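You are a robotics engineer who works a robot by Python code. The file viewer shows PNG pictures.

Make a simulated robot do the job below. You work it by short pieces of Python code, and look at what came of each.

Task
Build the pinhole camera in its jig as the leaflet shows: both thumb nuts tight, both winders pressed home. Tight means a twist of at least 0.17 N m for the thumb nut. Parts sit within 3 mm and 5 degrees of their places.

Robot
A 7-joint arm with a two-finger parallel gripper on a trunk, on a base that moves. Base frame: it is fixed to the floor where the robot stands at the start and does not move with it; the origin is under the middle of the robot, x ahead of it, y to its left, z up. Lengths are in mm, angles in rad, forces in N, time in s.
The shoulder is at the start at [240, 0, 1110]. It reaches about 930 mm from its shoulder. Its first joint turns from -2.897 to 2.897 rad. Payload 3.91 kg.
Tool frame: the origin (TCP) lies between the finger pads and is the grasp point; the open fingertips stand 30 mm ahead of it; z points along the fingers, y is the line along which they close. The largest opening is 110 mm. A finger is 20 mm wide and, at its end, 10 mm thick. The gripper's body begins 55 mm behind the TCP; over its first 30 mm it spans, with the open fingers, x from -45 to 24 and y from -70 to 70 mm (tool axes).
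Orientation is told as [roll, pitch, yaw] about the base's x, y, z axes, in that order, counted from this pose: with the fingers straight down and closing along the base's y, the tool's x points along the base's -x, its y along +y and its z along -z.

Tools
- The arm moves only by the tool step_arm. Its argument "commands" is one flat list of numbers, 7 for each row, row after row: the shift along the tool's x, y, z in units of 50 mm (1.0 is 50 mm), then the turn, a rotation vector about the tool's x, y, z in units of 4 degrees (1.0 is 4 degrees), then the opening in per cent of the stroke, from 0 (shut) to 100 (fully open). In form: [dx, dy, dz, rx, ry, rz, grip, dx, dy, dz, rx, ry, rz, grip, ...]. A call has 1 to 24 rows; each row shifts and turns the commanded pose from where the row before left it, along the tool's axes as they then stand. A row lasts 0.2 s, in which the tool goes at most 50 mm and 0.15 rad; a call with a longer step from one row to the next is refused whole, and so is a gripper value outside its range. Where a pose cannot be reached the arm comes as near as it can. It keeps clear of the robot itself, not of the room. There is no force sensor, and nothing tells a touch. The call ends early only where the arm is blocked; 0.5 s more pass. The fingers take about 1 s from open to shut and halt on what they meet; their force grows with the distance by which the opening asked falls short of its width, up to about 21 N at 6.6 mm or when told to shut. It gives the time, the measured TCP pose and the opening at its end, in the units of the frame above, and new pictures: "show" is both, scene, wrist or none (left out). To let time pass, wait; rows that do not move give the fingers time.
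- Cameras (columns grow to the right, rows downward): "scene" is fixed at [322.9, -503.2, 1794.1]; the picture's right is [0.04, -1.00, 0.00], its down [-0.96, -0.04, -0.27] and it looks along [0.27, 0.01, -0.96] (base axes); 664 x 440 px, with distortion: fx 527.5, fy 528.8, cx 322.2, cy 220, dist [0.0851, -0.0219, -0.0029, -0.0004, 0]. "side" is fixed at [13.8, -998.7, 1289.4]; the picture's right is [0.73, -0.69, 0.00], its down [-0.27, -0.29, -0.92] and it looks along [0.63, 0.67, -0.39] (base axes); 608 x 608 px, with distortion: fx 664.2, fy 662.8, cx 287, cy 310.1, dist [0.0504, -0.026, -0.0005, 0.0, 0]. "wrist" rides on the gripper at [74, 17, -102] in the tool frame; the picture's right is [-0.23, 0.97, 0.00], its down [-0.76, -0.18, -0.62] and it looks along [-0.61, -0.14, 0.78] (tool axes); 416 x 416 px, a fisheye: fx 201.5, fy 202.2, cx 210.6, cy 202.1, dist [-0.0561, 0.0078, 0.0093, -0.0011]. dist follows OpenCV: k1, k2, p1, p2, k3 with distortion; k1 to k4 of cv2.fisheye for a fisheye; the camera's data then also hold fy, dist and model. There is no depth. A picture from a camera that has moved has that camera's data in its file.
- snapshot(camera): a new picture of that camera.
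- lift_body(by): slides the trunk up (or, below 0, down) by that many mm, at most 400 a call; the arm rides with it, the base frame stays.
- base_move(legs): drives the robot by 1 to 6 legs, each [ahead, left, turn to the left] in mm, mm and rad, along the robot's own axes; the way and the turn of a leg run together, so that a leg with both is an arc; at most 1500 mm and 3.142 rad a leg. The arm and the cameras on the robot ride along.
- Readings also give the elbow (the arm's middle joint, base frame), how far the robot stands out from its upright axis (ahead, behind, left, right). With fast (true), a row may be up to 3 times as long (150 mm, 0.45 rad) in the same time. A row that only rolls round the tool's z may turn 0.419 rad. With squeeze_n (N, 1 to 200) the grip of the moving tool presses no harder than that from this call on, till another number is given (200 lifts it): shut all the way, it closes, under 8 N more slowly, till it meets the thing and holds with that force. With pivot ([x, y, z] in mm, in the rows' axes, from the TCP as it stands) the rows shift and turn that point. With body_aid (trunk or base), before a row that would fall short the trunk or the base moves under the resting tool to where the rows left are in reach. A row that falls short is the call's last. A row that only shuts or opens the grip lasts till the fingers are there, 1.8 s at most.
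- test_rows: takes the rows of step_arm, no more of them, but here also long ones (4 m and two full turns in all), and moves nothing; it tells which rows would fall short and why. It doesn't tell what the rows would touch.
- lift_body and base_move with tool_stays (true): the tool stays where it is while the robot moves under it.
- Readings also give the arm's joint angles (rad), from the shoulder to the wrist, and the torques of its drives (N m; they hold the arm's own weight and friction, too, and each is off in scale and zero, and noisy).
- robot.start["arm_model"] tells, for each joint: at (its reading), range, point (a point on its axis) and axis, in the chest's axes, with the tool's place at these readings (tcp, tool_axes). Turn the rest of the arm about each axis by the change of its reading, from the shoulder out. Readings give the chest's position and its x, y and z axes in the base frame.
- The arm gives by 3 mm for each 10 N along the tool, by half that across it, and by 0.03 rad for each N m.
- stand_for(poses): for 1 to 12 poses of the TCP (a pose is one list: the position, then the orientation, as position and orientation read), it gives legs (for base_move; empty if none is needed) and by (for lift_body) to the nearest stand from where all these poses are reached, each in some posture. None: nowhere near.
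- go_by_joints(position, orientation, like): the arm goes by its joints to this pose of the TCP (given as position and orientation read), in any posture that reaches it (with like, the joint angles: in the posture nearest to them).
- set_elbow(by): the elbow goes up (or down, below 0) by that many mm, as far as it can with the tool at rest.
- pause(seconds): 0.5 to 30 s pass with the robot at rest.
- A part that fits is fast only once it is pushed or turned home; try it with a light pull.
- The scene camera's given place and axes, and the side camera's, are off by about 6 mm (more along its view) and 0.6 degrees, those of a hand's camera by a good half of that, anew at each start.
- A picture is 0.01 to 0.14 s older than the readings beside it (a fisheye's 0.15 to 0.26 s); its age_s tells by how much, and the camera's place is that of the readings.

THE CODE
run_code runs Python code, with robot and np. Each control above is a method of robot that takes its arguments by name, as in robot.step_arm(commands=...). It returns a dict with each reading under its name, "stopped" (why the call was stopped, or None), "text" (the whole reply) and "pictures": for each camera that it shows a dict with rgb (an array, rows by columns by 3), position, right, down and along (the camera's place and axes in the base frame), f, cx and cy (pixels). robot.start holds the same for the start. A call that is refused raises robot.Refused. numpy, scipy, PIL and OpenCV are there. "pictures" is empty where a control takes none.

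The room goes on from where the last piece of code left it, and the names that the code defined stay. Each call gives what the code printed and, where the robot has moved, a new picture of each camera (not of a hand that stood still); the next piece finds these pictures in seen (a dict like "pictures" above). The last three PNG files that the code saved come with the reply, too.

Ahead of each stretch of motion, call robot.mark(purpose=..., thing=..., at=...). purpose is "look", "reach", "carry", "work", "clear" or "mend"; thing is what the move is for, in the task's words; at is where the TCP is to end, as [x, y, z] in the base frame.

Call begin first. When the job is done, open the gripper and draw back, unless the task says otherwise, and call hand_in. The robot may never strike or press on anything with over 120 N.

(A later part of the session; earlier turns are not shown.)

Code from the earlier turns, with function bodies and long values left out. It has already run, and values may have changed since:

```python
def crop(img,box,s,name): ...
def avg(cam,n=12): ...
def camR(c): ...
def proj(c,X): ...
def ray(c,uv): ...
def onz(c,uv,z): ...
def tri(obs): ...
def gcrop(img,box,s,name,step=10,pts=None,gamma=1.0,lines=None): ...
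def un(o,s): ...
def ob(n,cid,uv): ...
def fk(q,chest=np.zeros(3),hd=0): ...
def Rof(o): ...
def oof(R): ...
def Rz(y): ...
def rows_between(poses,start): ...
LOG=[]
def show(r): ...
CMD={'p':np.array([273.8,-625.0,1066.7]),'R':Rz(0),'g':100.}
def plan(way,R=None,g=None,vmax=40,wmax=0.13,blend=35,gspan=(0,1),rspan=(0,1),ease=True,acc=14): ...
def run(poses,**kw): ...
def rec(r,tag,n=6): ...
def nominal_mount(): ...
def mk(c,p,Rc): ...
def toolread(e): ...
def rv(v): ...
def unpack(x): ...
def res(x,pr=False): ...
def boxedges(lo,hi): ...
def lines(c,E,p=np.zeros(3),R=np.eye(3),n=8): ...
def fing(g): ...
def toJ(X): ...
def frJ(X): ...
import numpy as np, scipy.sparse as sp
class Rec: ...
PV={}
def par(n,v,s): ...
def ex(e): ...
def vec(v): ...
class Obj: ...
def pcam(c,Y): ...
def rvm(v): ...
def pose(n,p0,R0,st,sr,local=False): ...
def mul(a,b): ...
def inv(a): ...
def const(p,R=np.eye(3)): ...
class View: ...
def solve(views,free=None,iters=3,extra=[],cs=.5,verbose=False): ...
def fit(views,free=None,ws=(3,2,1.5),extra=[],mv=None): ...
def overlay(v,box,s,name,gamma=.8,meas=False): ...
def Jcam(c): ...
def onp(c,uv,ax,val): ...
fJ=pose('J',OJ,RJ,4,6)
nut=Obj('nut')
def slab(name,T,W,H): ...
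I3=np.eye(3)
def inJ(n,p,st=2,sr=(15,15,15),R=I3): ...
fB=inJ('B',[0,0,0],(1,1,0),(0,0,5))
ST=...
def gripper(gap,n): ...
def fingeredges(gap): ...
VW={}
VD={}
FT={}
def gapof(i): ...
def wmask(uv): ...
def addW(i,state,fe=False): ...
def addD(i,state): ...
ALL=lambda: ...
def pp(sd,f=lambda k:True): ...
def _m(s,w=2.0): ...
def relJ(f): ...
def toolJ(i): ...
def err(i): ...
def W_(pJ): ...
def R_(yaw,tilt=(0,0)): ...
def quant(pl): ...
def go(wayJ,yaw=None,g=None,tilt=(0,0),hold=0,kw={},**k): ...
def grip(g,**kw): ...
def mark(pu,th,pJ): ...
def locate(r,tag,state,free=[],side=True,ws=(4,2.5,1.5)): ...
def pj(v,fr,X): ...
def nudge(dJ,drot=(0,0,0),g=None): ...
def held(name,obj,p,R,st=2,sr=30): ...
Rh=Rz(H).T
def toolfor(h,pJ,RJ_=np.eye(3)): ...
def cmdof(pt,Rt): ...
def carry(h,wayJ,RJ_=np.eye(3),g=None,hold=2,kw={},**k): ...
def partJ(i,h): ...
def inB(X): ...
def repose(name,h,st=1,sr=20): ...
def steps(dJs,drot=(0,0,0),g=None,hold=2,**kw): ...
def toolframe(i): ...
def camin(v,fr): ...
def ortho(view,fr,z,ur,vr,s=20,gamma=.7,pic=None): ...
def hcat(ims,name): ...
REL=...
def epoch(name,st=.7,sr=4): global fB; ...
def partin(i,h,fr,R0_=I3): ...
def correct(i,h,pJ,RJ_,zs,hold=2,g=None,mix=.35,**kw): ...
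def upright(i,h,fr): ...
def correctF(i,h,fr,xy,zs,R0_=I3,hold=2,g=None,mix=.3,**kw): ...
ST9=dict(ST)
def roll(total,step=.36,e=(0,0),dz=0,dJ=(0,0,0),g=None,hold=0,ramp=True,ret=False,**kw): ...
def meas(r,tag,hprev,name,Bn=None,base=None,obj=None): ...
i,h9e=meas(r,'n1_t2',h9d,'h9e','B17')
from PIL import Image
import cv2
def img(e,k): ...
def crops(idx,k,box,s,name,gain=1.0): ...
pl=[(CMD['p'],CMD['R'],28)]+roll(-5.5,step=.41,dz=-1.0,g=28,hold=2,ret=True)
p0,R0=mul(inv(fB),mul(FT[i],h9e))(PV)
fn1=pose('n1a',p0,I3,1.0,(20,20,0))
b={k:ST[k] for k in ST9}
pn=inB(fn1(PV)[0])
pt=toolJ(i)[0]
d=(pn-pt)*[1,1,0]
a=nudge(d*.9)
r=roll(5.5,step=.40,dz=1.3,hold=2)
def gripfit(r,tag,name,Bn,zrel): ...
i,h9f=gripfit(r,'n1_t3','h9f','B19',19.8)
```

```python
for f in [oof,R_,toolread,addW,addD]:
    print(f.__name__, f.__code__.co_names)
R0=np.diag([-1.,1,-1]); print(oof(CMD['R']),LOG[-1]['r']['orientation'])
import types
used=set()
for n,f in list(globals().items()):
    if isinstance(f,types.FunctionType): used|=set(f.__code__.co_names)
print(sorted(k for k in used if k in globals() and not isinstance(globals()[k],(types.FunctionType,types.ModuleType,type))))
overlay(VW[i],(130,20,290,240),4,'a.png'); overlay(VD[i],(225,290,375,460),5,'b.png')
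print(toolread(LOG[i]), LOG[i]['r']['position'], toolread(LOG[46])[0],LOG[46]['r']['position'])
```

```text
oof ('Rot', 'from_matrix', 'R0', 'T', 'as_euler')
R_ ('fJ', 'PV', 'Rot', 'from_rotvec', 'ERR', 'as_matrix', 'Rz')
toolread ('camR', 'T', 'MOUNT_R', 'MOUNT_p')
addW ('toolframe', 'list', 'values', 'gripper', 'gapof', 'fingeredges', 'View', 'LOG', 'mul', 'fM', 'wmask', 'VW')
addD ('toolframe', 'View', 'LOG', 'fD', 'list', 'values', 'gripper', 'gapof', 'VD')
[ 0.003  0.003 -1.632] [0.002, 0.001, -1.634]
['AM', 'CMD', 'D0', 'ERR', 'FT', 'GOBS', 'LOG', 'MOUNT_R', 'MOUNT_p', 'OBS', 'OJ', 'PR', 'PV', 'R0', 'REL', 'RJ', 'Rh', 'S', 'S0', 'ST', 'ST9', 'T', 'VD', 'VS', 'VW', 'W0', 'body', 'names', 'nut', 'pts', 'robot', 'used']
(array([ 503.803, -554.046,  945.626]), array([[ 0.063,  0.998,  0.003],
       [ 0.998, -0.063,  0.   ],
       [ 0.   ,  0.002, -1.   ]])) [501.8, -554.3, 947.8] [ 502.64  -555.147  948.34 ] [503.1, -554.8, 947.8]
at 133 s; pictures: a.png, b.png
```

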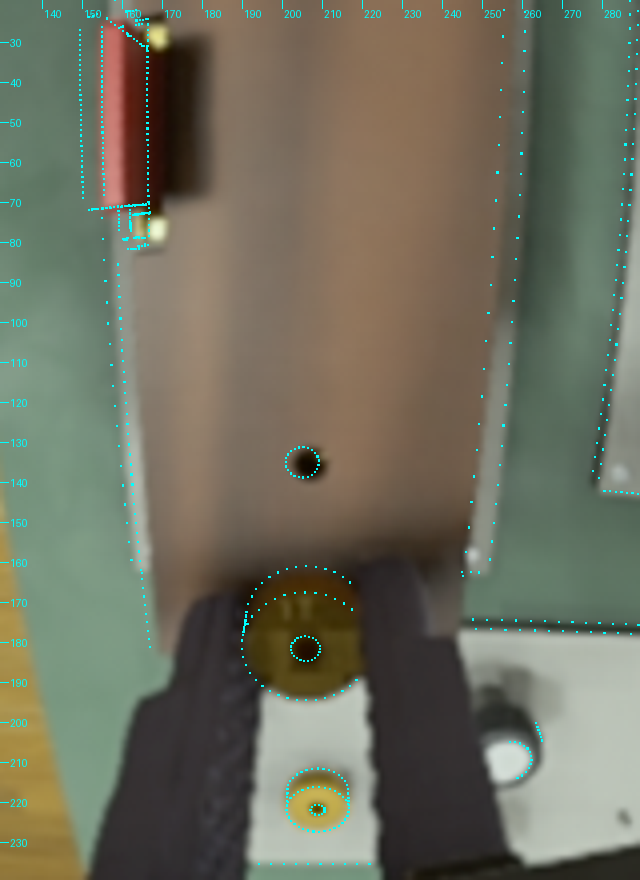

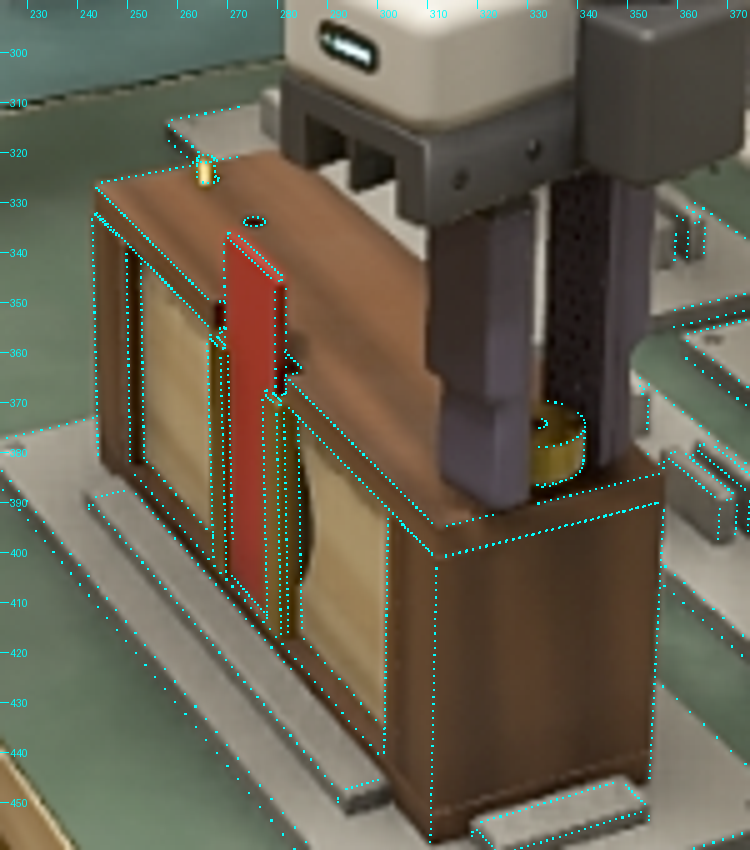

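```python
def refit(i,p,R,state,free,nm,ws=(4,2.5,1.5)):
    FT[i]=pose(nm,p,R,1.5,4)
    st=state(i) if callable(state) else state
    vs=[addW(i,st),addD(i,st)]
    sd=fit(vs,free=set(FT[i].keys)|set(k for k in PV if any(k.startswith(f+'_') or k==f for f in free)),ws=ws)
    p,o=toolJ(i); ep,er=err(i)
    print(i,'toolJ',p,'rot(mrad)',(o*1e3).round(1),'err',ep,(er*1e3).round(1)); pp(sd,lambda k:k not in FT[i].keys)
epoch('B20',.6,3)
h9g=pose('h9g',[0,0,19.8],Rh,(1,.4,1.5),(10,10,0))
p46,R46=FT[46](PV)
refit(48,p46+[0.5,0.8,-.7],R46,lambda i:{**{k:ST[k] for k in ST9},'h':(nut,mul(toolframe(i),h9g))},['h9g','B20'],'T48b',ws=(5,4,2.5,1.5))
print(partin(48,h9g,fB),relJ(fB)[0])
overlay(VW[48],(130,20,290,240),4,'a.png')
```

```text
n 1374 med|r| 0.086
48 toolJ [ -0.743 -88.917 119.967] rot(mrad) [    2.1    -1.7 -1323.2] err [0.611 0.672 0.812] [-2.8  2.  14.9]
B20_x=0.01(0.07)  B20_y=-0.11(0.13)  B20_c=-0.84(0.71)  h9g_x=0.07(0.15)  h9g_y=-0.00(0.16)  h9g_z=0.08(0.19)  h9g_a=0.85(9.61)  h9g_b=-0.56(9.41)
(array([  0.057, -89.391, 100.085]), array([    2.2,    -3.1, -2884. ])) [ 0.119  0.519 -0.   ]
at 133 s; pictures: a.png
```

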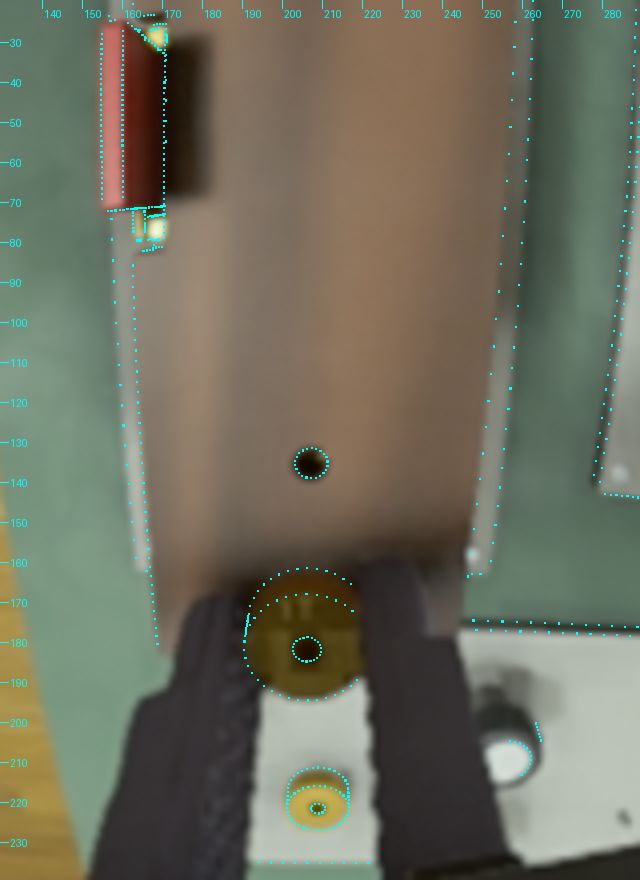

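```python
def stroke(ang=5.5,back=5.5,up=.3,dz=.8,dJ=(0,0,0),sq=200,hold=1):
    pl=[(CMD['p'],CMD['R'],28)]+roll(-back,step=.41,dz=-up,dJ=dJ,g=28,ret=True)
    pl+=[pl[-1],(pl[-1][0],pl[-1][1],0)]
    run(pl,squeeze_n=sq)
    return roll(ang,step=.40,dz=dz,hold=hold)
mark('work','thumb nut',(0,-89.85,119))
r=stroke(up=.5,dJ=(0,-.5,0))
s_=robot.snapshot(camera='side'); print(s_.keys(), s_.get('joint torques'))
if abs(r['joint torques'][6])<.13:
    r=stroke(up=.1,sq=15,hold=2)
```

```text
{'stopped': None, 'clock': 138.0, 'position': [501.5, -554.6, 948.0], 'orientation': [0.0, 0.0, -2.419], 'finger_gap': 20.4}
 q [-0.086, 1.936, 1.648, 2.108, 1.29, 1.325, -2.7]  tq [1.39, 15.48, -8.72, -2.62, 0.04, 0.21, 0.0]  elbow [609.6, -216.3, 1232.5]  chest [170.0, -209.5, 1104.1]
 cmd [ 501.983 -553.526  946.018] [ 0.     0.004 -2.415]  read-cmd [-0.483 -1.074  1.982]
{'stopped': None, 'clock': 141.4, 'position': [502.0, -553.8, 946.4], 'orientation': [0.002, -0.004, -1.638], 'finger_gap': 20.3}
 q [-0.079, 1.614, 1.452, 2.107, 1.473, 1.648, 2.744]  tq [0.76, 15.08, -8.36, -0.69, -0.18, 0.7, 0.06]  elbow [631.6, -217.8, 1118.8]  chest [170.3, -210.5, 1098.5]
 cmd [ 501.986 -553.524  945.218] [ 0.003  0.003 -1.632]  read-cmd [ 0.014 -0.276  1.182]
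dict_keys(['stopped', 'text', 'taken', 'pictures']) None
{'stopped': None, 'clock': 146.8, 'position': [502.7, -552.8, 946.3], 'orientation': [0.001, 0.006, -2.415], 'finger_gap': 20.7}
 q [-0.086, 1.927, 1.63, 2.107, 1.292, 1.347, -2.705]  tq [1.14, 15.23, -9.16, -2.44, 0.03, 0.13, -0.01]  elbow [609.6, -216.4, 1223.4]  chest [170.3, -210.4, 1098.0]
 cmd [ 501.985 -553.524  945.318] [ 0.     0.004 -2.415]  read-cmd [0.715 0.724 0.982]
{'stopped': None, 'clock': 150.3, 'position': [501.8, -553.9, 943.9], 'orientation': [0.005, 0.002, -1.631], 'finger_gap': 20.4}
 q [-0.077, 1.609, 1.443, 2.107, 1.477, 1.663, 2.737]  tq [1.18, 15.53, -9.47, -1.47, -0.05, 0.21, 0.05]  elbow [630.7, -217.4, 1113.2]  chest [170.1, -210.1, 1095.7]
 cmd [ 501.988 -553.522  944.518] [ 0.003  0.003 -1.632]  read-cmd [-0.188 -0.378 -0.618]
at 150 s; pictures: scene, wrist, side
```

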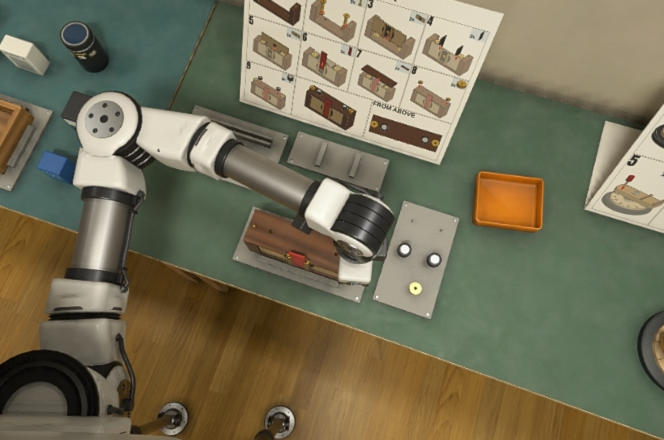

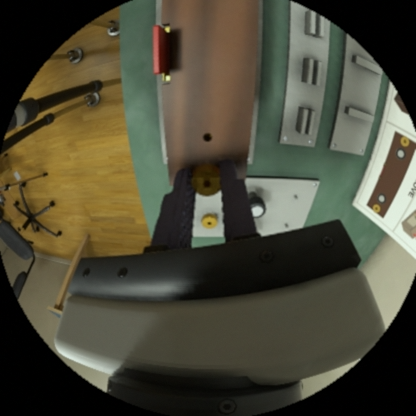

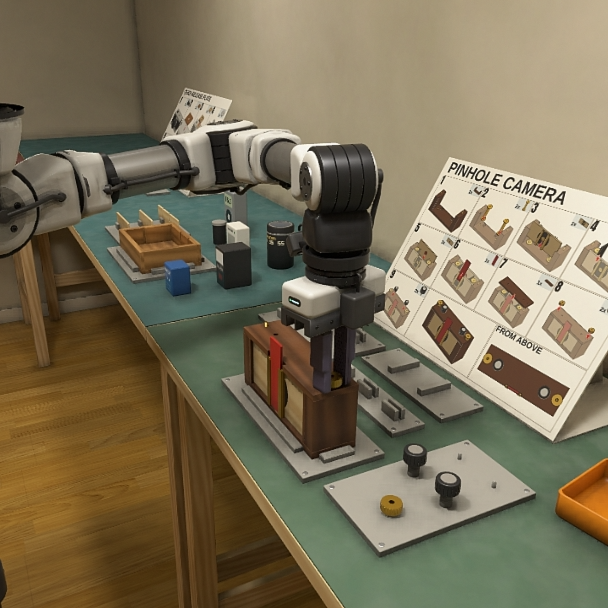

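```python
cnt=[20]
def cmdfit(r,tag,stf,free,ws=(5,4,2.5,1.5)):
    rec(r,tag); i=len(LOG)-1
    refit(i,CMD['p']+[0.2,-.3,.4],CMD['R'],stf,free,f'T{i}c',ws=ws); return i
def nutfit(r,tag,zrel,base):
    cnt[0]+=1; Bn=f'B{cnt[0]}'; nm=f'hn{cnt[0]}'
    epoch(Bn,.6,3)
    h=pose(nm,[0,0,zrel],Rh,(1,.4,1.5),(10,10,0))
    i=cmdfit(r,tag,lambda i:{**{k:ST[k] for k in base},'h':(nut,mul(toolframe(i),h))},[nm,Bn])
    print('nut in body',partin(i,h,fB)[0],'body',relJ(fB)[0]); return i,h
i,hh=nutfit(r,'n1_t5',19.8,ST9)
overlay(VW[i],(130,20,290,240),4,'b.png')
crops([46,48,i],'D',(318,364,346,396),12,'a.png',1.3)
```

```text
n 1325 med|r| 0.093
49 toolJ [ -0.596 -88.947 117.861] rot(mrad) [    4.9    -1.4 -1328.5] err [ 0.884  1.081 -0.294] [-2.6 -0.8  9.6]
B21_x=0.10(0.07)  B21_y=-0.37(0.13)  B21_c=3.57(0.72)  hn21_x=-0.28(0.16)  hn21_y=0.02(0.17)  hn21_z=-0.64(0.20)  hn21_a=-0.13(9.65)  hn21_b=-0.57(9.43)
nut in body [ -0.066 -89.37   98.706] body [ 0.22   0.151 -0.   ]
at 150 s; pictures: b.png, a.png
```

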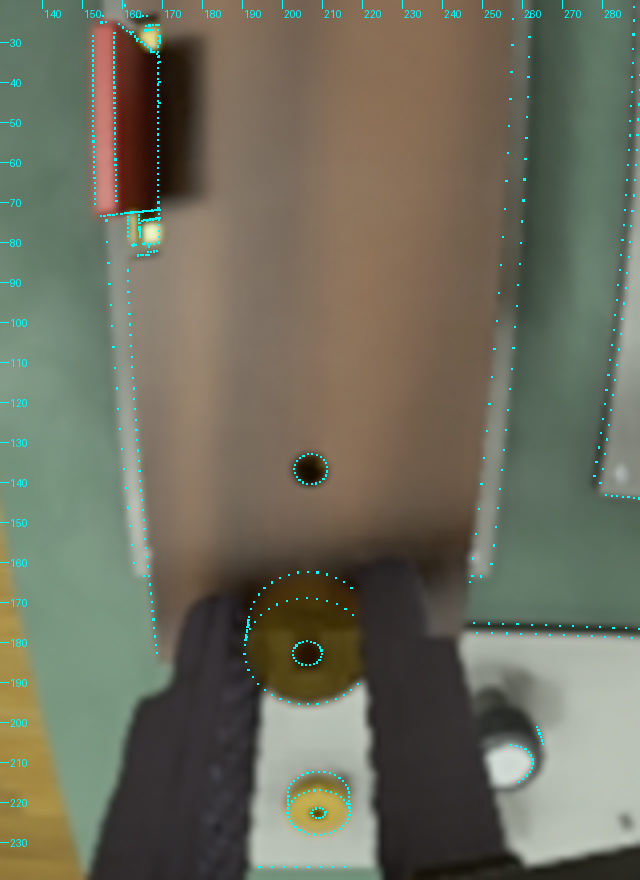

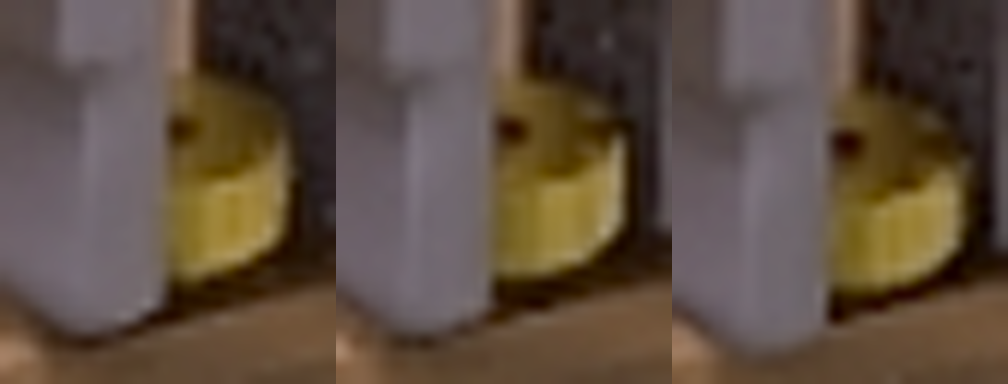

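```python
mark('work','thumb nut',(0,-89.85,118.5))
r=stroke(ang=2.4,up=1.0,dz=.3,sq=15,hold=0)
tot=2.4; TQ=[(tot,r['joint torques'][6])]
while tot<5.4 and abs(r['joint torques'][6])<.14:
    r=roll(.75,step=.38,dz=.08,ramp=False); tot+=.75; TQ.append((tot,r['joint torques'][6]))
print(TQ)
```

```text
{'stopped': None, 'clock': 155.3, 'position': [503.3, -554.7, 946.0], 'orientation': [-0.003, 0.004, -2.412], 'finger_gap': 20.4}
 q [-0.087, 1.916, 1.625, 2.103, 1.295, 1.358, -2.705]  tq [0.83, 15.41, -8.83, -2.22, 0.1, 0.08, -0.03]  elbow [613.9, -213.7, 1219.4]  chest [170.5, -209.2, 1097.3]
 cmd [ 501.985 -553.525  945.518] [ 0.     0.004 -2.415]  read-cmd [ 1.315 -1.175  0.482]
{'stopped': None, 'clock': 157.2, 'position': [502.2, -553.5, 944.9], 'orientation': [-0.003, 0.002, 1.466], 'finger_gap': 20.2}
 q [-0.087, 1.73, 1.522, 2.107, 1.412, 1.532, -0.346]  tq [1.14, 15.71, -9.39, -2.01, 0.06, 0.13, 0.05]  elbow [625.6, -216.6, 1158.9]  chest [169.3, -210.5, 1099.7]
 cmd [ 501.986 -553.524  945.218] [-0.003 -0.003  1.468]  read-cmd [ 0.214  0.024 -0.318]
{'stopped': None, 'clock': 158.0, 'position': [502.1, -553.3, 944.8], 'orientation': [-0.003, 0.002, 0.72], 'finger_gap': 20.2}
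 q [-0.086, 1.677, 1.496, 2.108, 1.443, 1.58, 0.393]  tq [1.34, 15.43, -9.24, -1.79, 0.01, 0.18, 0.15]  elbow [625.1, -216.7, 1140.9]  chest [170.7, -209.7, 1100.6]
 cmd [ 501.986 -553.524  945.138] [ 0.    -0.004  0.718]  read-cmd [ 0.114  0.224 -0.338]
[(2.4, 0.05), (3.15, 0.15)]
at 158 s; pictures: scene, wrist, side
```

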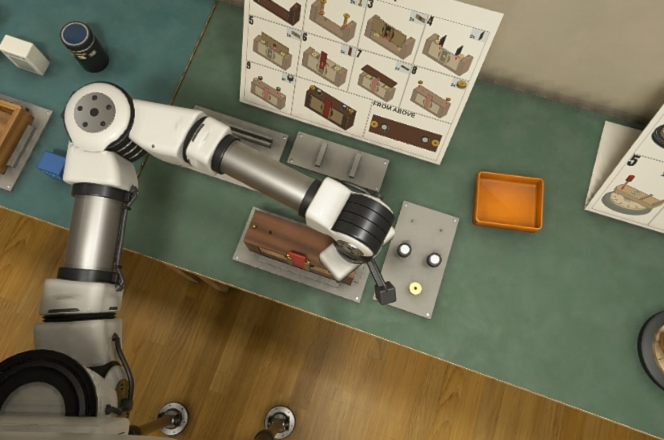

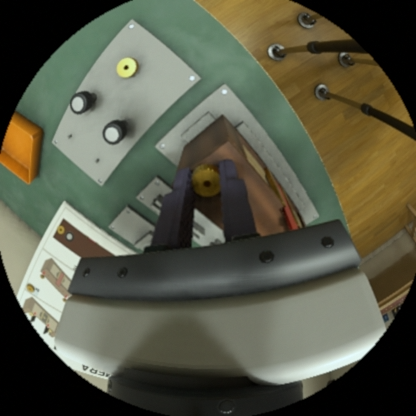

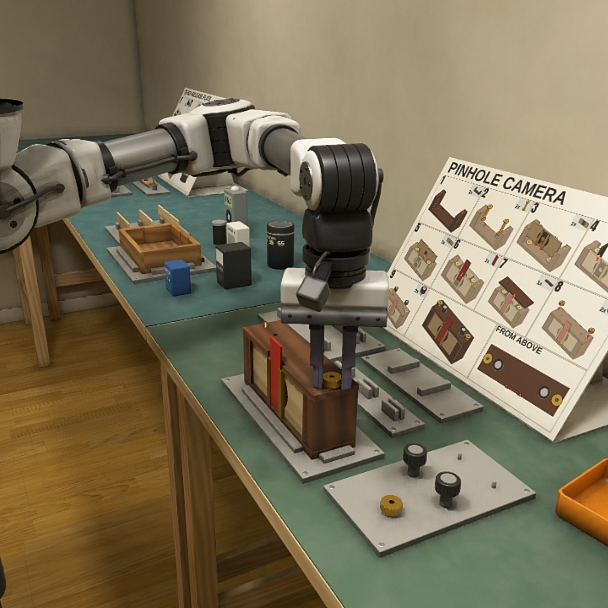

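```python
rec(r,'n1_s0'); 
r=roll(.35,step=.38,ramp=False,hold=1); tot+=.35; TQ.append((tot,r['joint torques'][6]))
rec(r,'n1_s1'); n_=len(LOG)
crops([n_-2,n_-1],'W',(180,155,235,210),9,'a.png',1.2)
crops([n_-2,n_-1],'D',(318,364,346,396),14,'b.png',1.3)
print(TQ)
```

```text
{'stopped': None, 'clock': 158.6, 'position': [502.0, -553.2, 944.8], 'orientation': [-0.003, 0.0, 0.371], 'finger_gap': 20.2}
 q [-0.086, 1.665, 1.489, 2.108, 1.45, 1.592, 0.74]  tq [1.16, 15.39, -9.96, -1.29, 0.12, 0.14, 0.15]  elbow [629.0, -215.3, 1137.5]  chest [170.6, -209.7, 1100.4]
 cmd [ 501.986 -553.524  945.138] [ 0.002 -0.004  0.368]  read-cmd [ 0.014  0.324 -0.338]
[(2.4, 0.05), (3.15, 0.15), (3.5, 0.15)]
at 159 s; pictures: scene, wrist, side, a.png, b.png
```

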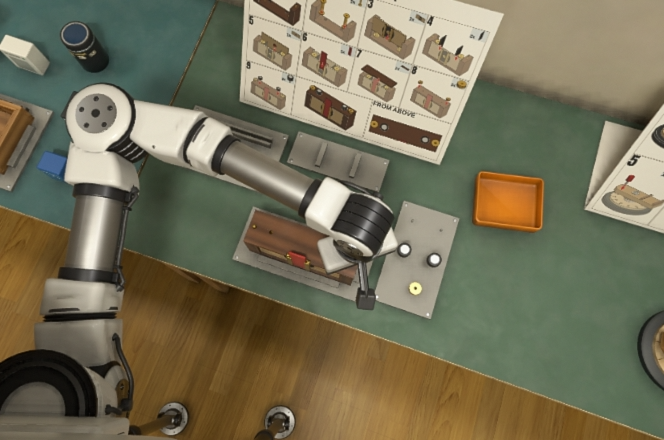

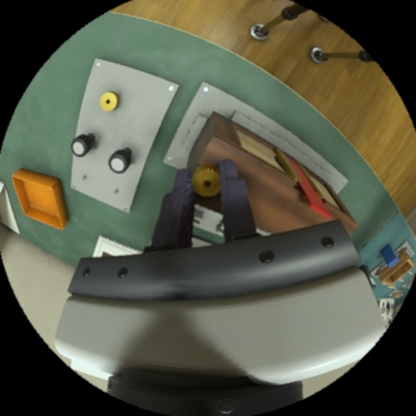

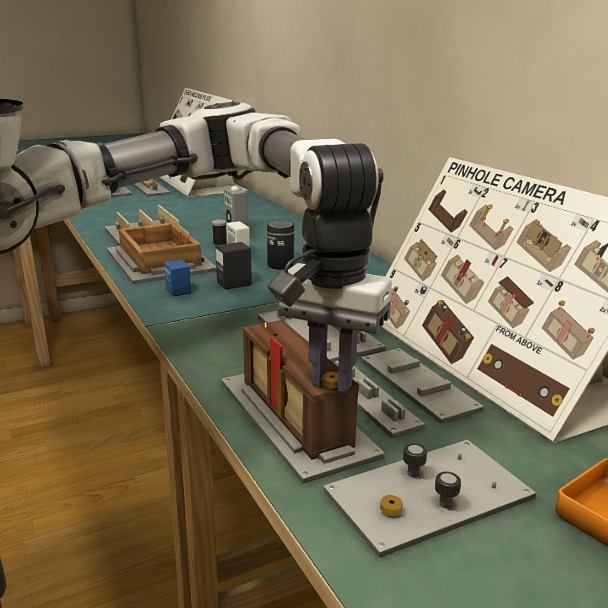

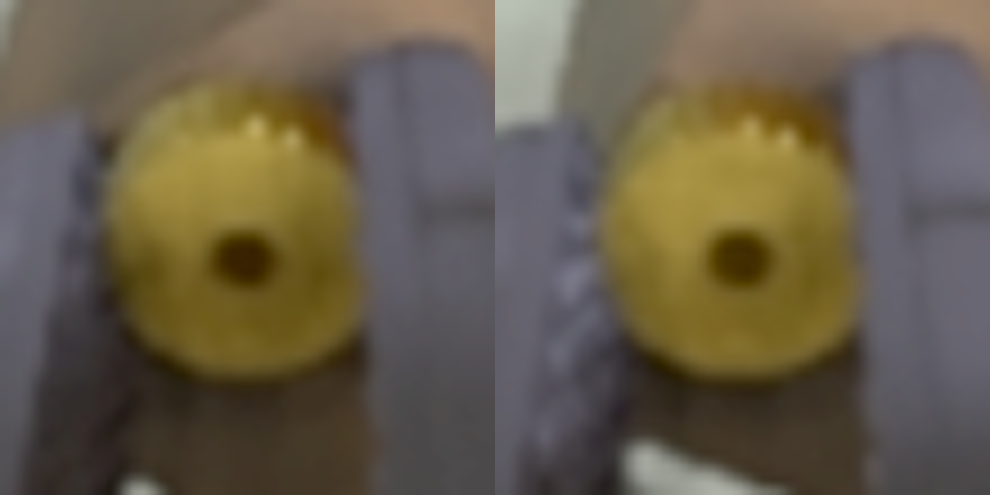

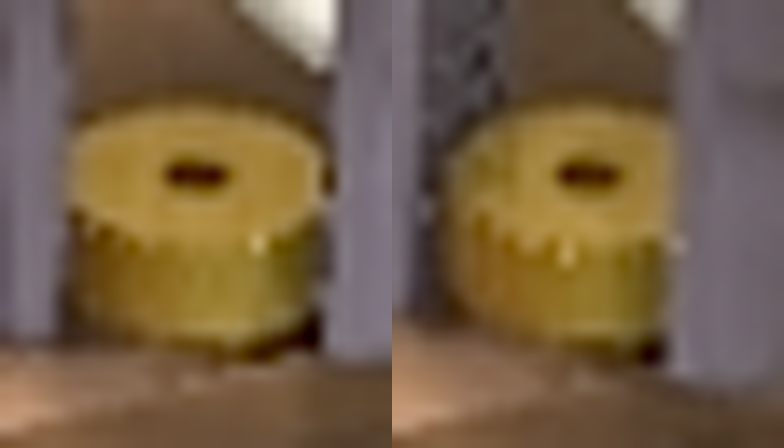

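```python
while tot<5.1 and r['joint torques'][6]<.27:
    r=roll(.4,step=.41,ramp=False,hold=0); tot+=.4; TQ.append((round(tot,2),r['joint torques'][6],round(r['orientation'][2]-oof(CMD['R'])[2],3),r['finger_gap']))
print(TQ)
rec(r,'n1_s2'); n_=len(LOG)
crops([n_-2,n_-1],'W',(180,155,235,210),9,'a.png',1.2)
```

```text
{'stopped': None, 'clock': 159.4, 'position': [502.2, -553.1, 944.8], 'orientation': [-0.003, -0.001, -0.029], 'finger_gap': 21.4}
 q [-0.084, 1.649, 1.48, 2.108, 1.457, 1.606, 1.14]  tq [1.29, 16.2, -9.25, -1.22, 0.0, -0.01, 0.05]  elbow [629.3, -214.1, 1131.2]  chest [170.7, -209.7, 1100.4]
 cmd [ 501.986 -553.524  945.138] [ 0.003 -0.003 -0.032]  read-cmd [ 0.214  0.424 -0.338]
{'stopped': None, 'clock': 160.1, 'position': [502.2, -553.0, 944.7], 'orientation': [-0.001, 0.0, -0.431], 'finger_gap': 20.4}
 q [-0.082, 1.63, 1.466, 2.107, 1.466, 1.628, 1.541]  tq [1.48, 15.45, -9.55, -1.27, 0.07, 0.13, 0.0]  elbow [633.4, -216.8, 1125.1]  chest [169.8, -209.5, 1099.7]
 cmd [ 501.986 -553.524  945.138] [ 0.004 -0.002 -0.432]  read-cmd [ 0.214  0.524 -0.438]
{'stopped': None, 'clock': 160.9, 'position': [502.1, -553.0, 944.8], 'orientation': [0.003, -0.003, -0.832], 'finger_gap': 21.4}
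 q [-0.08, 1.62, 1.461, 2.11, 1.477, 1.641, 1.937]  tq [1.31, 15.95, -9.22, -1.06, -0.02, 0.17, 0.0]  elbow [630.7, -217.9, 1122.4]  chest [169.8, -209.5, 1099.7]
 cmd [ 501.986 -553.524  945.138] [ 0.004 -0.    -0.832]  read-cmd [ 0.114  0.524 -0.338]
{'stopped': None, 'clock': 161.7, 'position': [502.1, -553.0, 944.8], 'orientation': [0.003, -0.004, -1.234], 'finger_gap': 20.0}
 q [-0.08, 1.609, 1.456, 2.11, 1.484, 1.649, 2.339]  tq [1.5, 16.06, -9.13, -1.31, -0.02, 0.19, -0.01]  elbow [630.8, -214.5, 1116.9]  chest [169.8, -209.5, 1099.7]
 cmd [ 501.986 -553.524  945.138] [ 0.004  0.002 -1.232]  read-cmd [ 0.114  0.524 -0.338]
[(2.4, 0.05), (3.15, 0.15), (3.5, 0.15), (3.9, 0.05, np.float64(0.003), 21.4), (4.3, 0.0, np.float64(0.001), 20.4), (4.7, 0.0, np.float64(-0.0), 21.4), (5.1, -0.01, np.float64(-0.002), 20.0)]
at 162 s; pictures: scene, wrist, side, a.png
```

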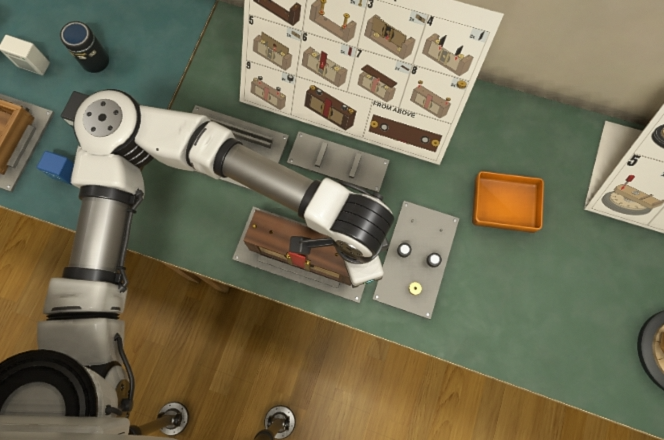

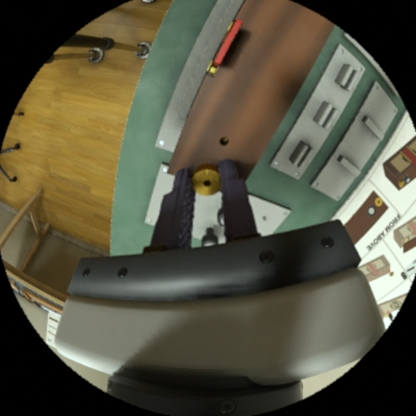

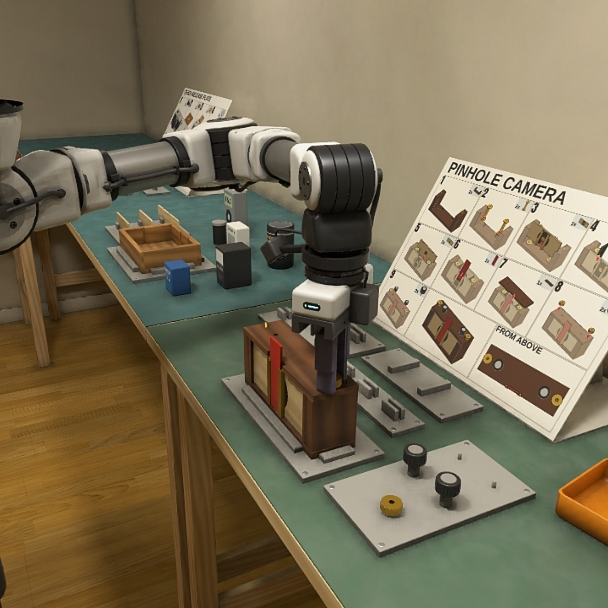

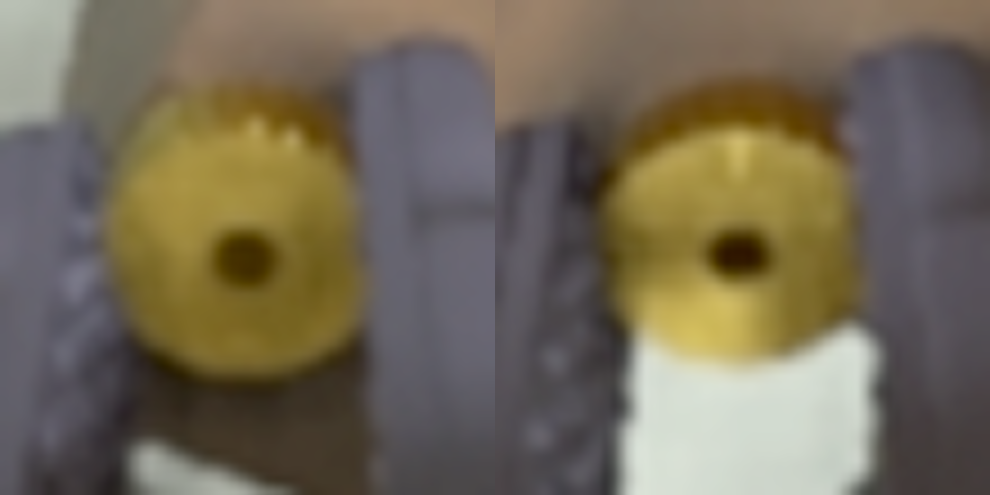

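```python
TQ2=[]
for k in range(4):
    r=roll(.12,step=.41,ramp=False,hold=0,squeeze_n=200); tot+=.12; TQ2.append((round(tot,2),r['joint torques'][6],round(r['orientation'][2]-oof(CMD['R'])[2],3),r['finger_gap']))
    if r['finger_gap']>20.6: break
print(TQ2)
```

```text
{'stopped': None, 'clock': 162.3, 'position': [502.2, -553.0, 944.8], 'orientation': [0.003, 0.0, -1.343], 'finger_gap': 19.9}
 q [-0.077, 1.604, 1.443, 2.107, 1.478, 1.667, 2.447]  tq [1.18, 15.86, -9.68, -1.09, 0.15, 0.1, 0.14]  elbow [629.5, -217.9, 1114.8]  chest [169.5, -210.0, 1096.3]
 cmd [ 501.986 -553.524  945.138] [ 0.004  0.002 -1.352]  read-cmd [ 0.214  0.524 -0.338]
{'stopped': None, 'clock': 162.8, 'position': [502.2, -553.0, 944.8], 'orientation': [0.004, 0.0, -1.469], 'finger_gap': 19.6}
 q [-0.077, 1.6, 1.442, 2.107, 1.482, 1.669, 2.573]  tq [1.35, 15.17, -9.78, -1.15, 0.12, 0.28, 0.14]  elbow [630.0, -218.5, 1114.6]  chest [169.4, -210.0, 1096.4]
 cmd [ 501.986 -553.524  945.138] [ 0.004  0.003 -1.472]  read-cmd [ 0.214  0.524 -0.338]
{'stopped': None, 'clock': 163.4, 'position': [502.2, -553.0, 944.8], 'orientation': [0.002, 0.0, -1.588], 'finger_gap': 19.6}
 q [-0.077, 1.597, 1.44, 2.107, 1.484, 1.67, 2.691]  tq [1.21, 15.57, -9.67, -1.3, 0.1, 0.25, 0.17]  elbow [631.3, -217.6, 1111.4]  chest [169.4, -210.0, 1096.4]
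 cmd [ 501.986 -553.524  945.138] [ 0.003  0.003 -1.592]  read-cmd [ 0.214  0.524 -0.338]
{'stopped': None, 'clock': 163.9, 'position': [502.2, -553.0, 944.8], 'orientation': [0.001, 0.001, -1.709], 'finger_gap': 19.6}
 q [-0.077, 1.595, 1.438, 2.107, 1.485, 1.674, 2.813]  tq [1.27, 15.68, -9.44, -1.03, 0.08, 0.25, 0.17]  elbow [630.9, -219.3, 1108.4]  chest [169.4, -210.0, 1096.4]
 cmd [ 501.986 -553.524  945.138] [ 0.003  0.003 -1.712]  read-cmd [ 0.214  0.524 -0.338]
[(5.22, 0.14, np.float64(0.009), 19.9), (5.34, 0.14, np.float64(0.003), 19.6), (5.46, 0.17, np.float64(0.004), 19.6), (5.58, 0.17, np.float64(0.003), 19.6)]
at 164 s; pictures: scene, wrist, side
```

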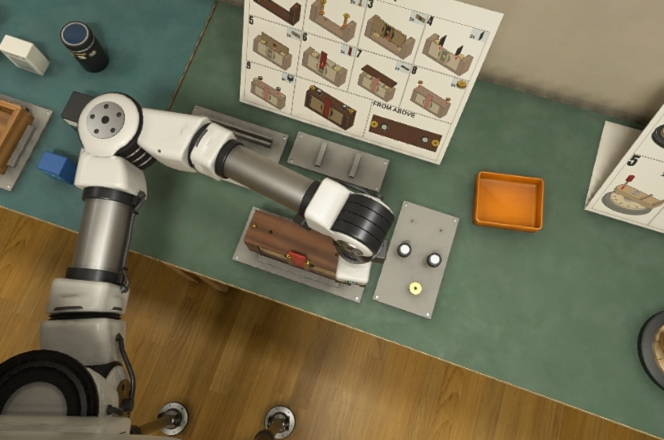

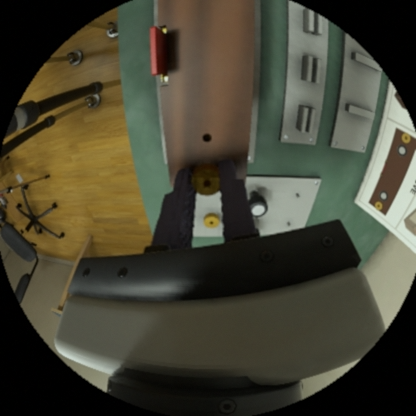

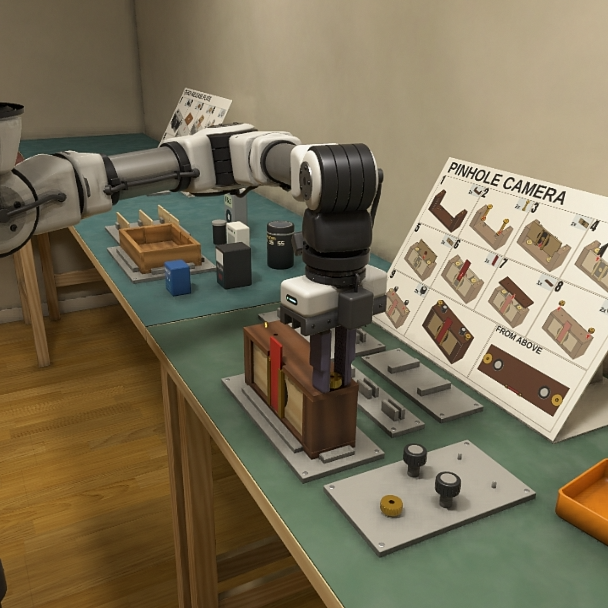

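```python
i,hh=nutfit(r,'n1_s3',20.1,ST9)
mark('work','thumb nut',(0,-89.85,118.4))
pl=[(CMD['p'],CMD['R'],28)]+roll(-2.356,step=.41,g=28,ret=True)
pl+=[pl[-1],(pl[-1][0],pl[-1][1],0)]
r=run(pl,squeeze_n=200)
rec(r,'n1_s4')
TQ3=[(0,r['joint torques'][6],r['finger_gap'])]; g0=r['finger_gap']; t3=0
for k in range(3):
    r=roll(.25,step=.41,ramp=False,hold=0); t3+=.25; TQ3.append((round(t3,2),r['joint torques'][6],round(r['orientation'][2]-oof(CMD['R'])[2],3),r['finger_gap']))
    rec(r,'n1_s5')
    if r['finger_gap']>g0+.4 or r['joint torques'][6]>.3: break
print(TQ3)
idx=list(range(i+1,len(LOG)))
crops(idx,'W',(180,155,235,210),6,'a.png',1.2)
crops(idx,'D',(318,364,346,396),12,'b.png',1.3)
```

```text
n 1136 med|r| 0.113
53 toolJ [ -2.063 -91.571 118.016] rot(mrad) [   -0.3     7.  -1396.1] err [-1.278 -1.004 -0.761] [ 6.   3.3 21.9]
B22_x=-0.33(0.07)  B22_y=-0.53(0.14)  B22_c=-3.78(0.80)  hn22_x=0.39(0.19)  hn22_y=0.26(0.18)  hn22_z=-1.24(0.26)  hn22_a=-0.56(9.70)  hn22_b=0.01(9.41)
nut in body [ -0.867 -90.643  99.164] body [-0.114 -0.378 -0.   ]
{'stopped': None, 'clock': 167.3, 'position': [502.6, -553.0, 944.8], 'orientation': [0.0, 0.0, 0.646], 'finger_gap': 19.6}
 q [-0.086, 1.676, 1.494, 2.108, 1.443, 1.583, 0.468]  tq [1.12, 15.49, -9.33, -1.45, 0.1, 0.04, -0.04]  elbow [627.3, -214.7, 1139.9]  chest [169.7, -208.9, 1100.6]
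 cmd [ 501.986 -553.524  945.138] [ 0.    -0.004  0.644]  read-cmd [ 0.614  0.524 -0.338]
{'stopped': None, 'clock': 167.9, 'position': [502.6, -553.0, 944.8], 'orientation': [-0.001, -0.003, 0.398], 'finger_gap': 19.6}
 q [-0.086, 1.667, 1.489, 2.108, 1.449, 1.592, 0.714]  tq [1.46, 15.45, -9.83, -1.5, 0.14, 0.14, 0.21]  elbow [629.7, -216.7, 1139.8]  chest [169.8, -208.9, 1100.5]
 cmd [ 501.986 -553.524  945.138] [ 0.001 -0.004  0.394]  read-cmd [ 0.614  0.524 -0.338]
{'stopped': None, 'clock': 168.5, 'position': [502.6, -553.0, 944.8], 'orientation': [-0.002, -0.001, 0.148], 'finger_gap': 19.6}
 q [-0.086, 1.658, 1.484, 2.108, 1.456, 1.6, 0.963]  tq [1.4, 15.33, -9.3, -1.09, 0.09, 0.15, 0.23]  elbow [629.7, -216.4, 1132.6]  chest [169.8, -208.9, 1100.6]
 cmd [ 501.986 -553.524  945.138] [ 0.002 -0.004  0.144]  read-cmd [ 0.614  0.524 -0.338]
{'stopped': None, 'clock': 169.1, 'position': [502.7, -553.1, 944.8], 'orientation': [-0.001, -0.002, -0.102], 'finger_gap': 19.6}
 q [-0.086, 1.648, 1.478, 2.108, 1.459, 1.609, 1.211]  tq [1.47, 15.39, -9.69, -1.39, -0.01, 0.28, 0.23]  elbow [631.2, -214.0, 1133.0]  chest [169.7, -208.9, 1100.6]
 cmd [ 501.986 -553.524  945.138] [ 0.003 -0.003 -0.106]  read-cmd [ 0.714  0.424 -0.338]
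[(0, -0.04, 19.6), (0.25, 0.21, np.float64(0.004), 19.6), (0.5, 0.23, np.float64(0.004), 19.6), (0.75, 0.23, np.float64(0.004), 19.6)]
at 169 s; pictures: scene, wrist, side, a.png, b.png
```

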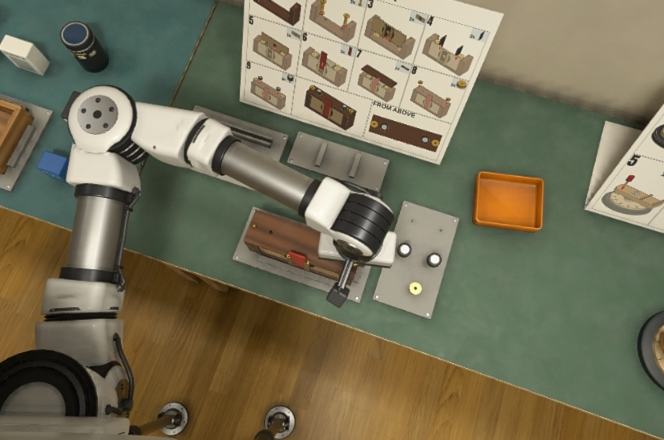

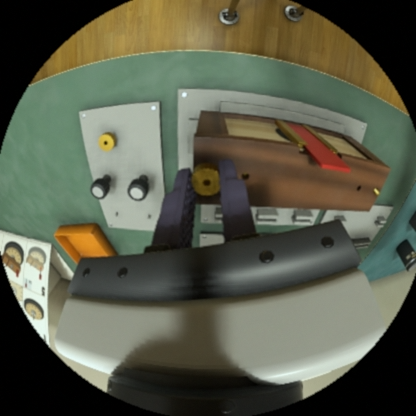

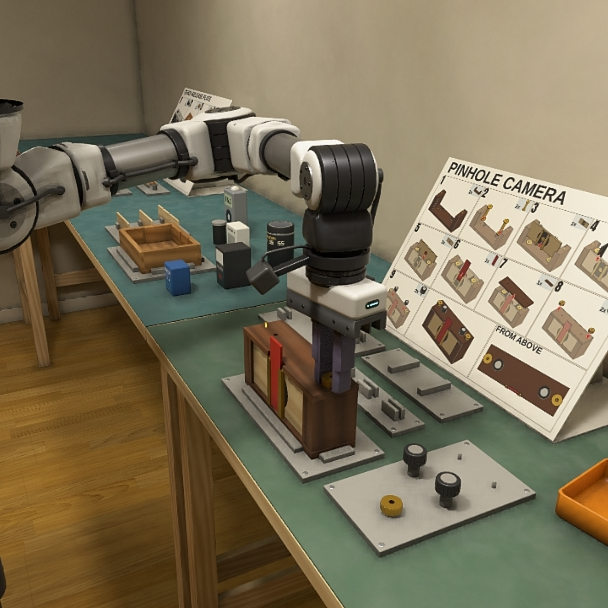

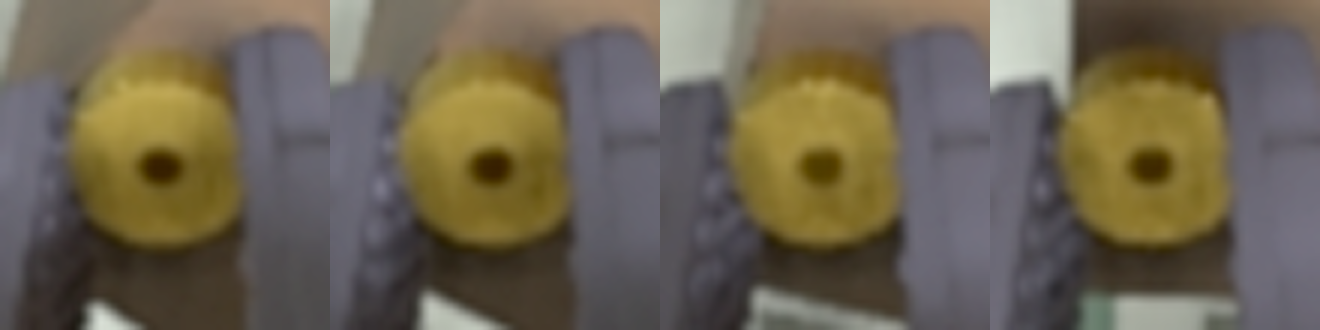

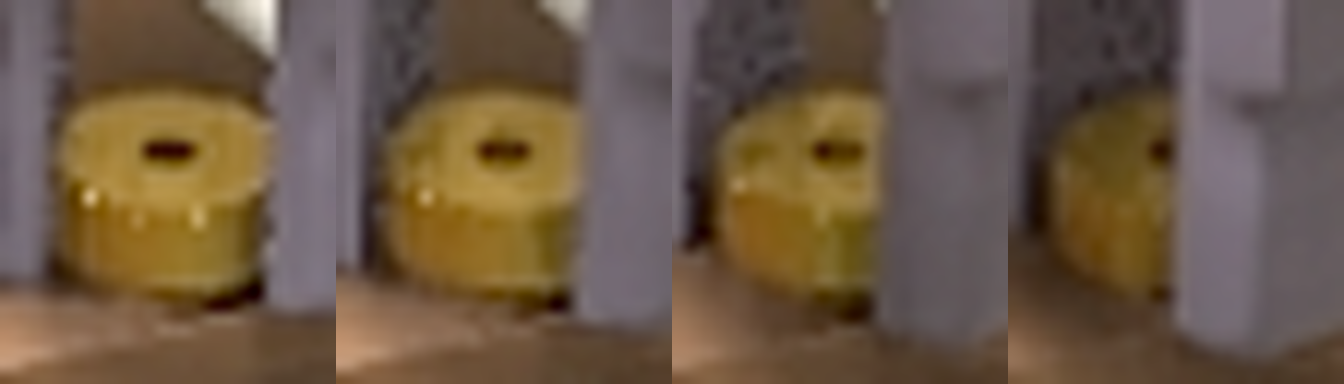

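```python
for k in range(2):
    r=roll(.25,step=.41,ramp=False,hold=0); t3+=.25; TQ3.append((round(t3,2),r['joint torques'][6],round(r['orientation'][2]-oof(CMD['R'])[2],3),r['finger_gap']))
    if r['finger_gap']>g0+.4 or r['joint torques'][6]>.29: break
print(TQ3)
```

```text
{'stopped': None, 'clock': 169.8, 'position': [502.7, -553.4, 944.8], 'orientation': [0.006, -0.001, -0.35], 'finger_gap': 20.0}
 q [-0.079, 1.655, 1.457, 2.1, 1.44, 1.632, 1.463]  tq [1.3, 15.52, -9.75, -1.37, 0.06, 0.11, 0.23]  elbow [628.8, -217.1, 1123.7]  chest [169.7, -210.1, 1090.8]
 cmd [ 501.986 -553.524  945.138] [ 0.004 -0.002 -0.356]  read-cmd [ 0.714  0.124 -0.338]
{'stopped': None, 'clock': 170.3, 'position': [502.7, -553.5, 944.8], 'orientation': [0.004, 0.002, -0.604], 'finger_gap': 21.0}
 q [-0.079, 1.644, 1.452, 2.1, 1.447, 1.641, 1.714]  tq [1.45, 15.55, -9.38, -1.41, 0.05, 0.34, 0.14]  elbow [630.9, -215.8, 1122.4]  chest [169.5, -210.1, 1091.0]
 cmd [ 501.986 -553.524  945.138] [ 0.004 -0.001 -0.606]  read-cmd [ 0.714  0.024 -0.338]
[(0, -0.04, 19.6), (0.25, 0.21, np.float64(0.004), 19.6), (0.5, 0.23, np.float64(0.004), 19.6), (0.75, 0.23, np.float64(0.004), 19.6), (1.0, 0.23, np.float64(0.006), 20.0), (1.25, 0.14, np.float64(0.002), 21.0)]
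at 170 s; pictures: scene, wrist, side
```

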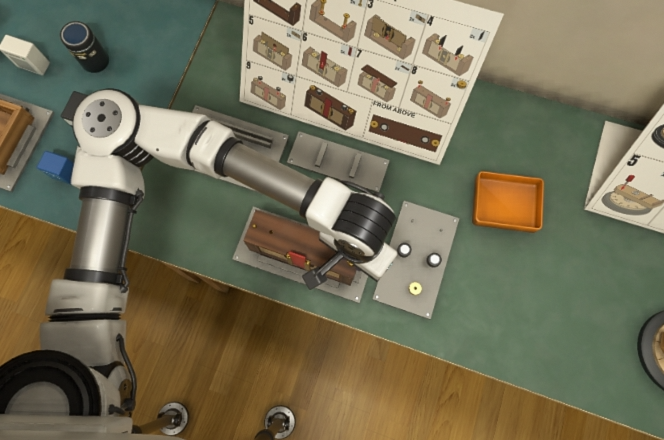

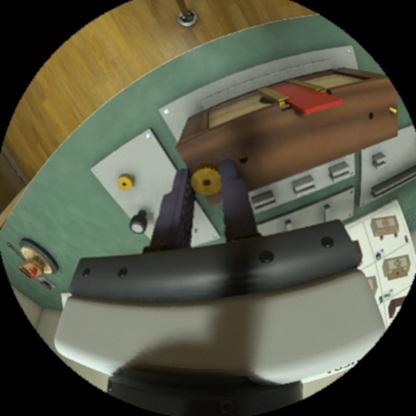

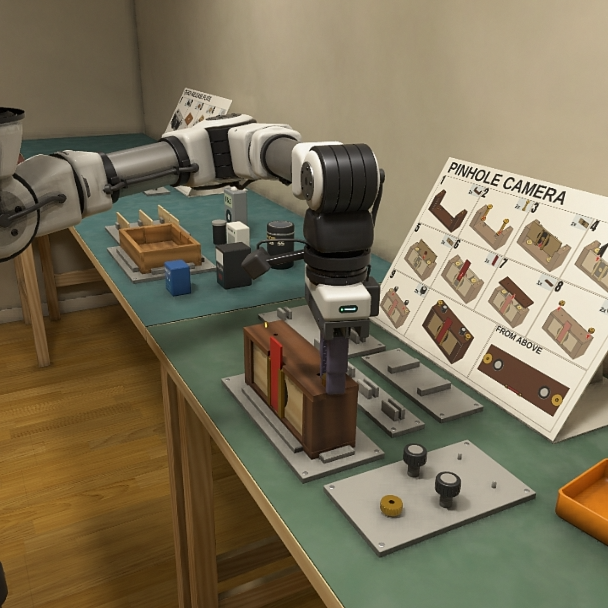

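```python
for k,e_ in enumerate(LOG):
    if 'cmd' in e_ and 'joint angles' in e_['r']:
        pj,Rj=fJ(PV); pJ=Rj.T@(e_['cmd']['p']-pj)
        if pJ[1]>30: print(k,e_['tag'],pJ.round(0),round(np.degrees(oof(Rj.T@e_['cmd']['R'])[2])),e_['r']['joint angles'])
REL['n1']=(nut,pose('n1fin',[0.1,-89.5,98.2],I3,.5,(5,5,0)))
ST['n1']=(nut,mul(fB,REL['n1'][1]))
pn2=relJ(ST['n2'][1])[0]; print('n2',pn2)
mark('clear','thumb nut',(0,-89.7,140))
r=grip(33)
tgt=(pn2[0],pn2[1],32.7)
mark('reach','thumb nut',tgt)
pl=quant(plan([W_(w) for w in [(-0.5,-89.7,146),(pn2[0],pn2[1],140),tgt]],R=R_(np.radians(98),(0,0)),g=33,blend=30,rspan=(.02,.93),wmax=.145))
print(len(pl)); pj,Rj=fJ(PV)
print(np.array([Rj.T@(p_-pj) for p_,_,_ in pl]).round(0))
r=run(pl+[pl[-1]]*2)
```

```text
5 sp1_over [ -1.  60. 135.] 90 [-0.565, 1.742, 1.471, 2.347, 1.379, 1.518, 0.082]
6 sp1_pin [  2.  62. 104.] 90 [-0.538, 1.7, 1.562, 2.293, 1.384, 1.513, 0.12]
7 sp1_down [ 2. 62. 92.] 90 [-0.539, 1.684, 1.592, 2.292, 1.408, 1.499, 0.127]
12 front_hover [121. 211. 116.] 90 [-0.799, 1.679, 1.546, 2.005, 1.463, 1.548, 0.661]
13 front_at [120. 211.  78.] 90 [-0.801, 1.616, 1.613, 2.009, 1.546, 1.515, 0.66]
17 b1_at [110.  61.  91.] 90 [-0.456, 1.719, 1.649, 2.007, 1.47, 1.438, 0.328]
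18 b1_over [ -2.  43. 175.] 0 [-0.496, 1.707, 1.347, 2.306, 1.319, 1.646, 1.599]
19 b1_in [ -1.  43. 161.] 0 [-0.492, 1.696, 1.384, 2.313, 1.361, 1.627, 1.588]
20 b1_low [ -2.  43. 107.] 0 [-0.503, 1.637, 1.527, 2.351, 1.511, 1.555, 1.576]
21 b1_rel [ -3.  43. 107.] 0 [-0.494, 1.641, 1.529, 2.347, 1.508, 1.56, 1.573]
27 back_at [185. 210.  78.] 90 [-0.67, 1.58, 1.606, 1.772, 1.567, 1.538, 0.763]
n2 [   2.27  -211.966   12.391]
{'stopped': None, 'clock': 171.1, 'position': [502.7, -553.5, 944.8], 'orientation': [0.004, 0.003, -0.604], 'finger_gap': 36.0}
 q [-0.079, 1.644, 1.452, 2.1, 1.447, 1.641, 1.716]  tq [1.34, 15.91, -9.35, -1.28, 0.04, 0.12, -0.02]  elbow [630.9, -215.8, 1122.4]  chest [169.5, -210.1, 1091.0]
 cmd [ 501.986 -553.524  945.138] [ 0.004 -0.001 -0.606]  read-cmd [ 0.714  0.024 -0.338]
18
[[  -1.  -90.  124.]
 [  -1.  -93.  134.]
 [  -0. -103.  143.]
 [   0. -118.  144.]
 [   0. -132.  144.]
 [   1. -147.  143.]
 [   1. -162.  142.]
 [   1. -176.  142.]
 [   2. -191.  140.]
 [   2. -203.  133.]
 [   2. -210.  121.]
 [   2. -211.  106.]
 [   2. -211.   92.]
 [   2. -211.   77.]
 [   2. -211.   62.]
 [   2. -211.   48.]
 [   2. -211.   38.]
 [   2. -211.   32.]]
{'stopped': None, 'clock': 175.3, 'position': [472.2, -671.5, 857.9], 'orientation': [0.002, -0.005, 1.419], 'finger_gap': 36.0}
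 q [0.272, 1.637, 1.714, 1.791, 1.534, 1.421, -0.333]  tq [1.01, 18.22, -10.03, -1.16, 0.09, 0.07, 0.04]  elbow [604.7, -338.6, 1117.1]  chest [170.6, -210.8, 1098.0]
 cmd [ 469.911 -670.341  858.646] [ 0.    -0.004  1.416]  read-cmd [ 2.289 -1.159 -0.746]
at 175 s; pictures: scene, wrist, side
```

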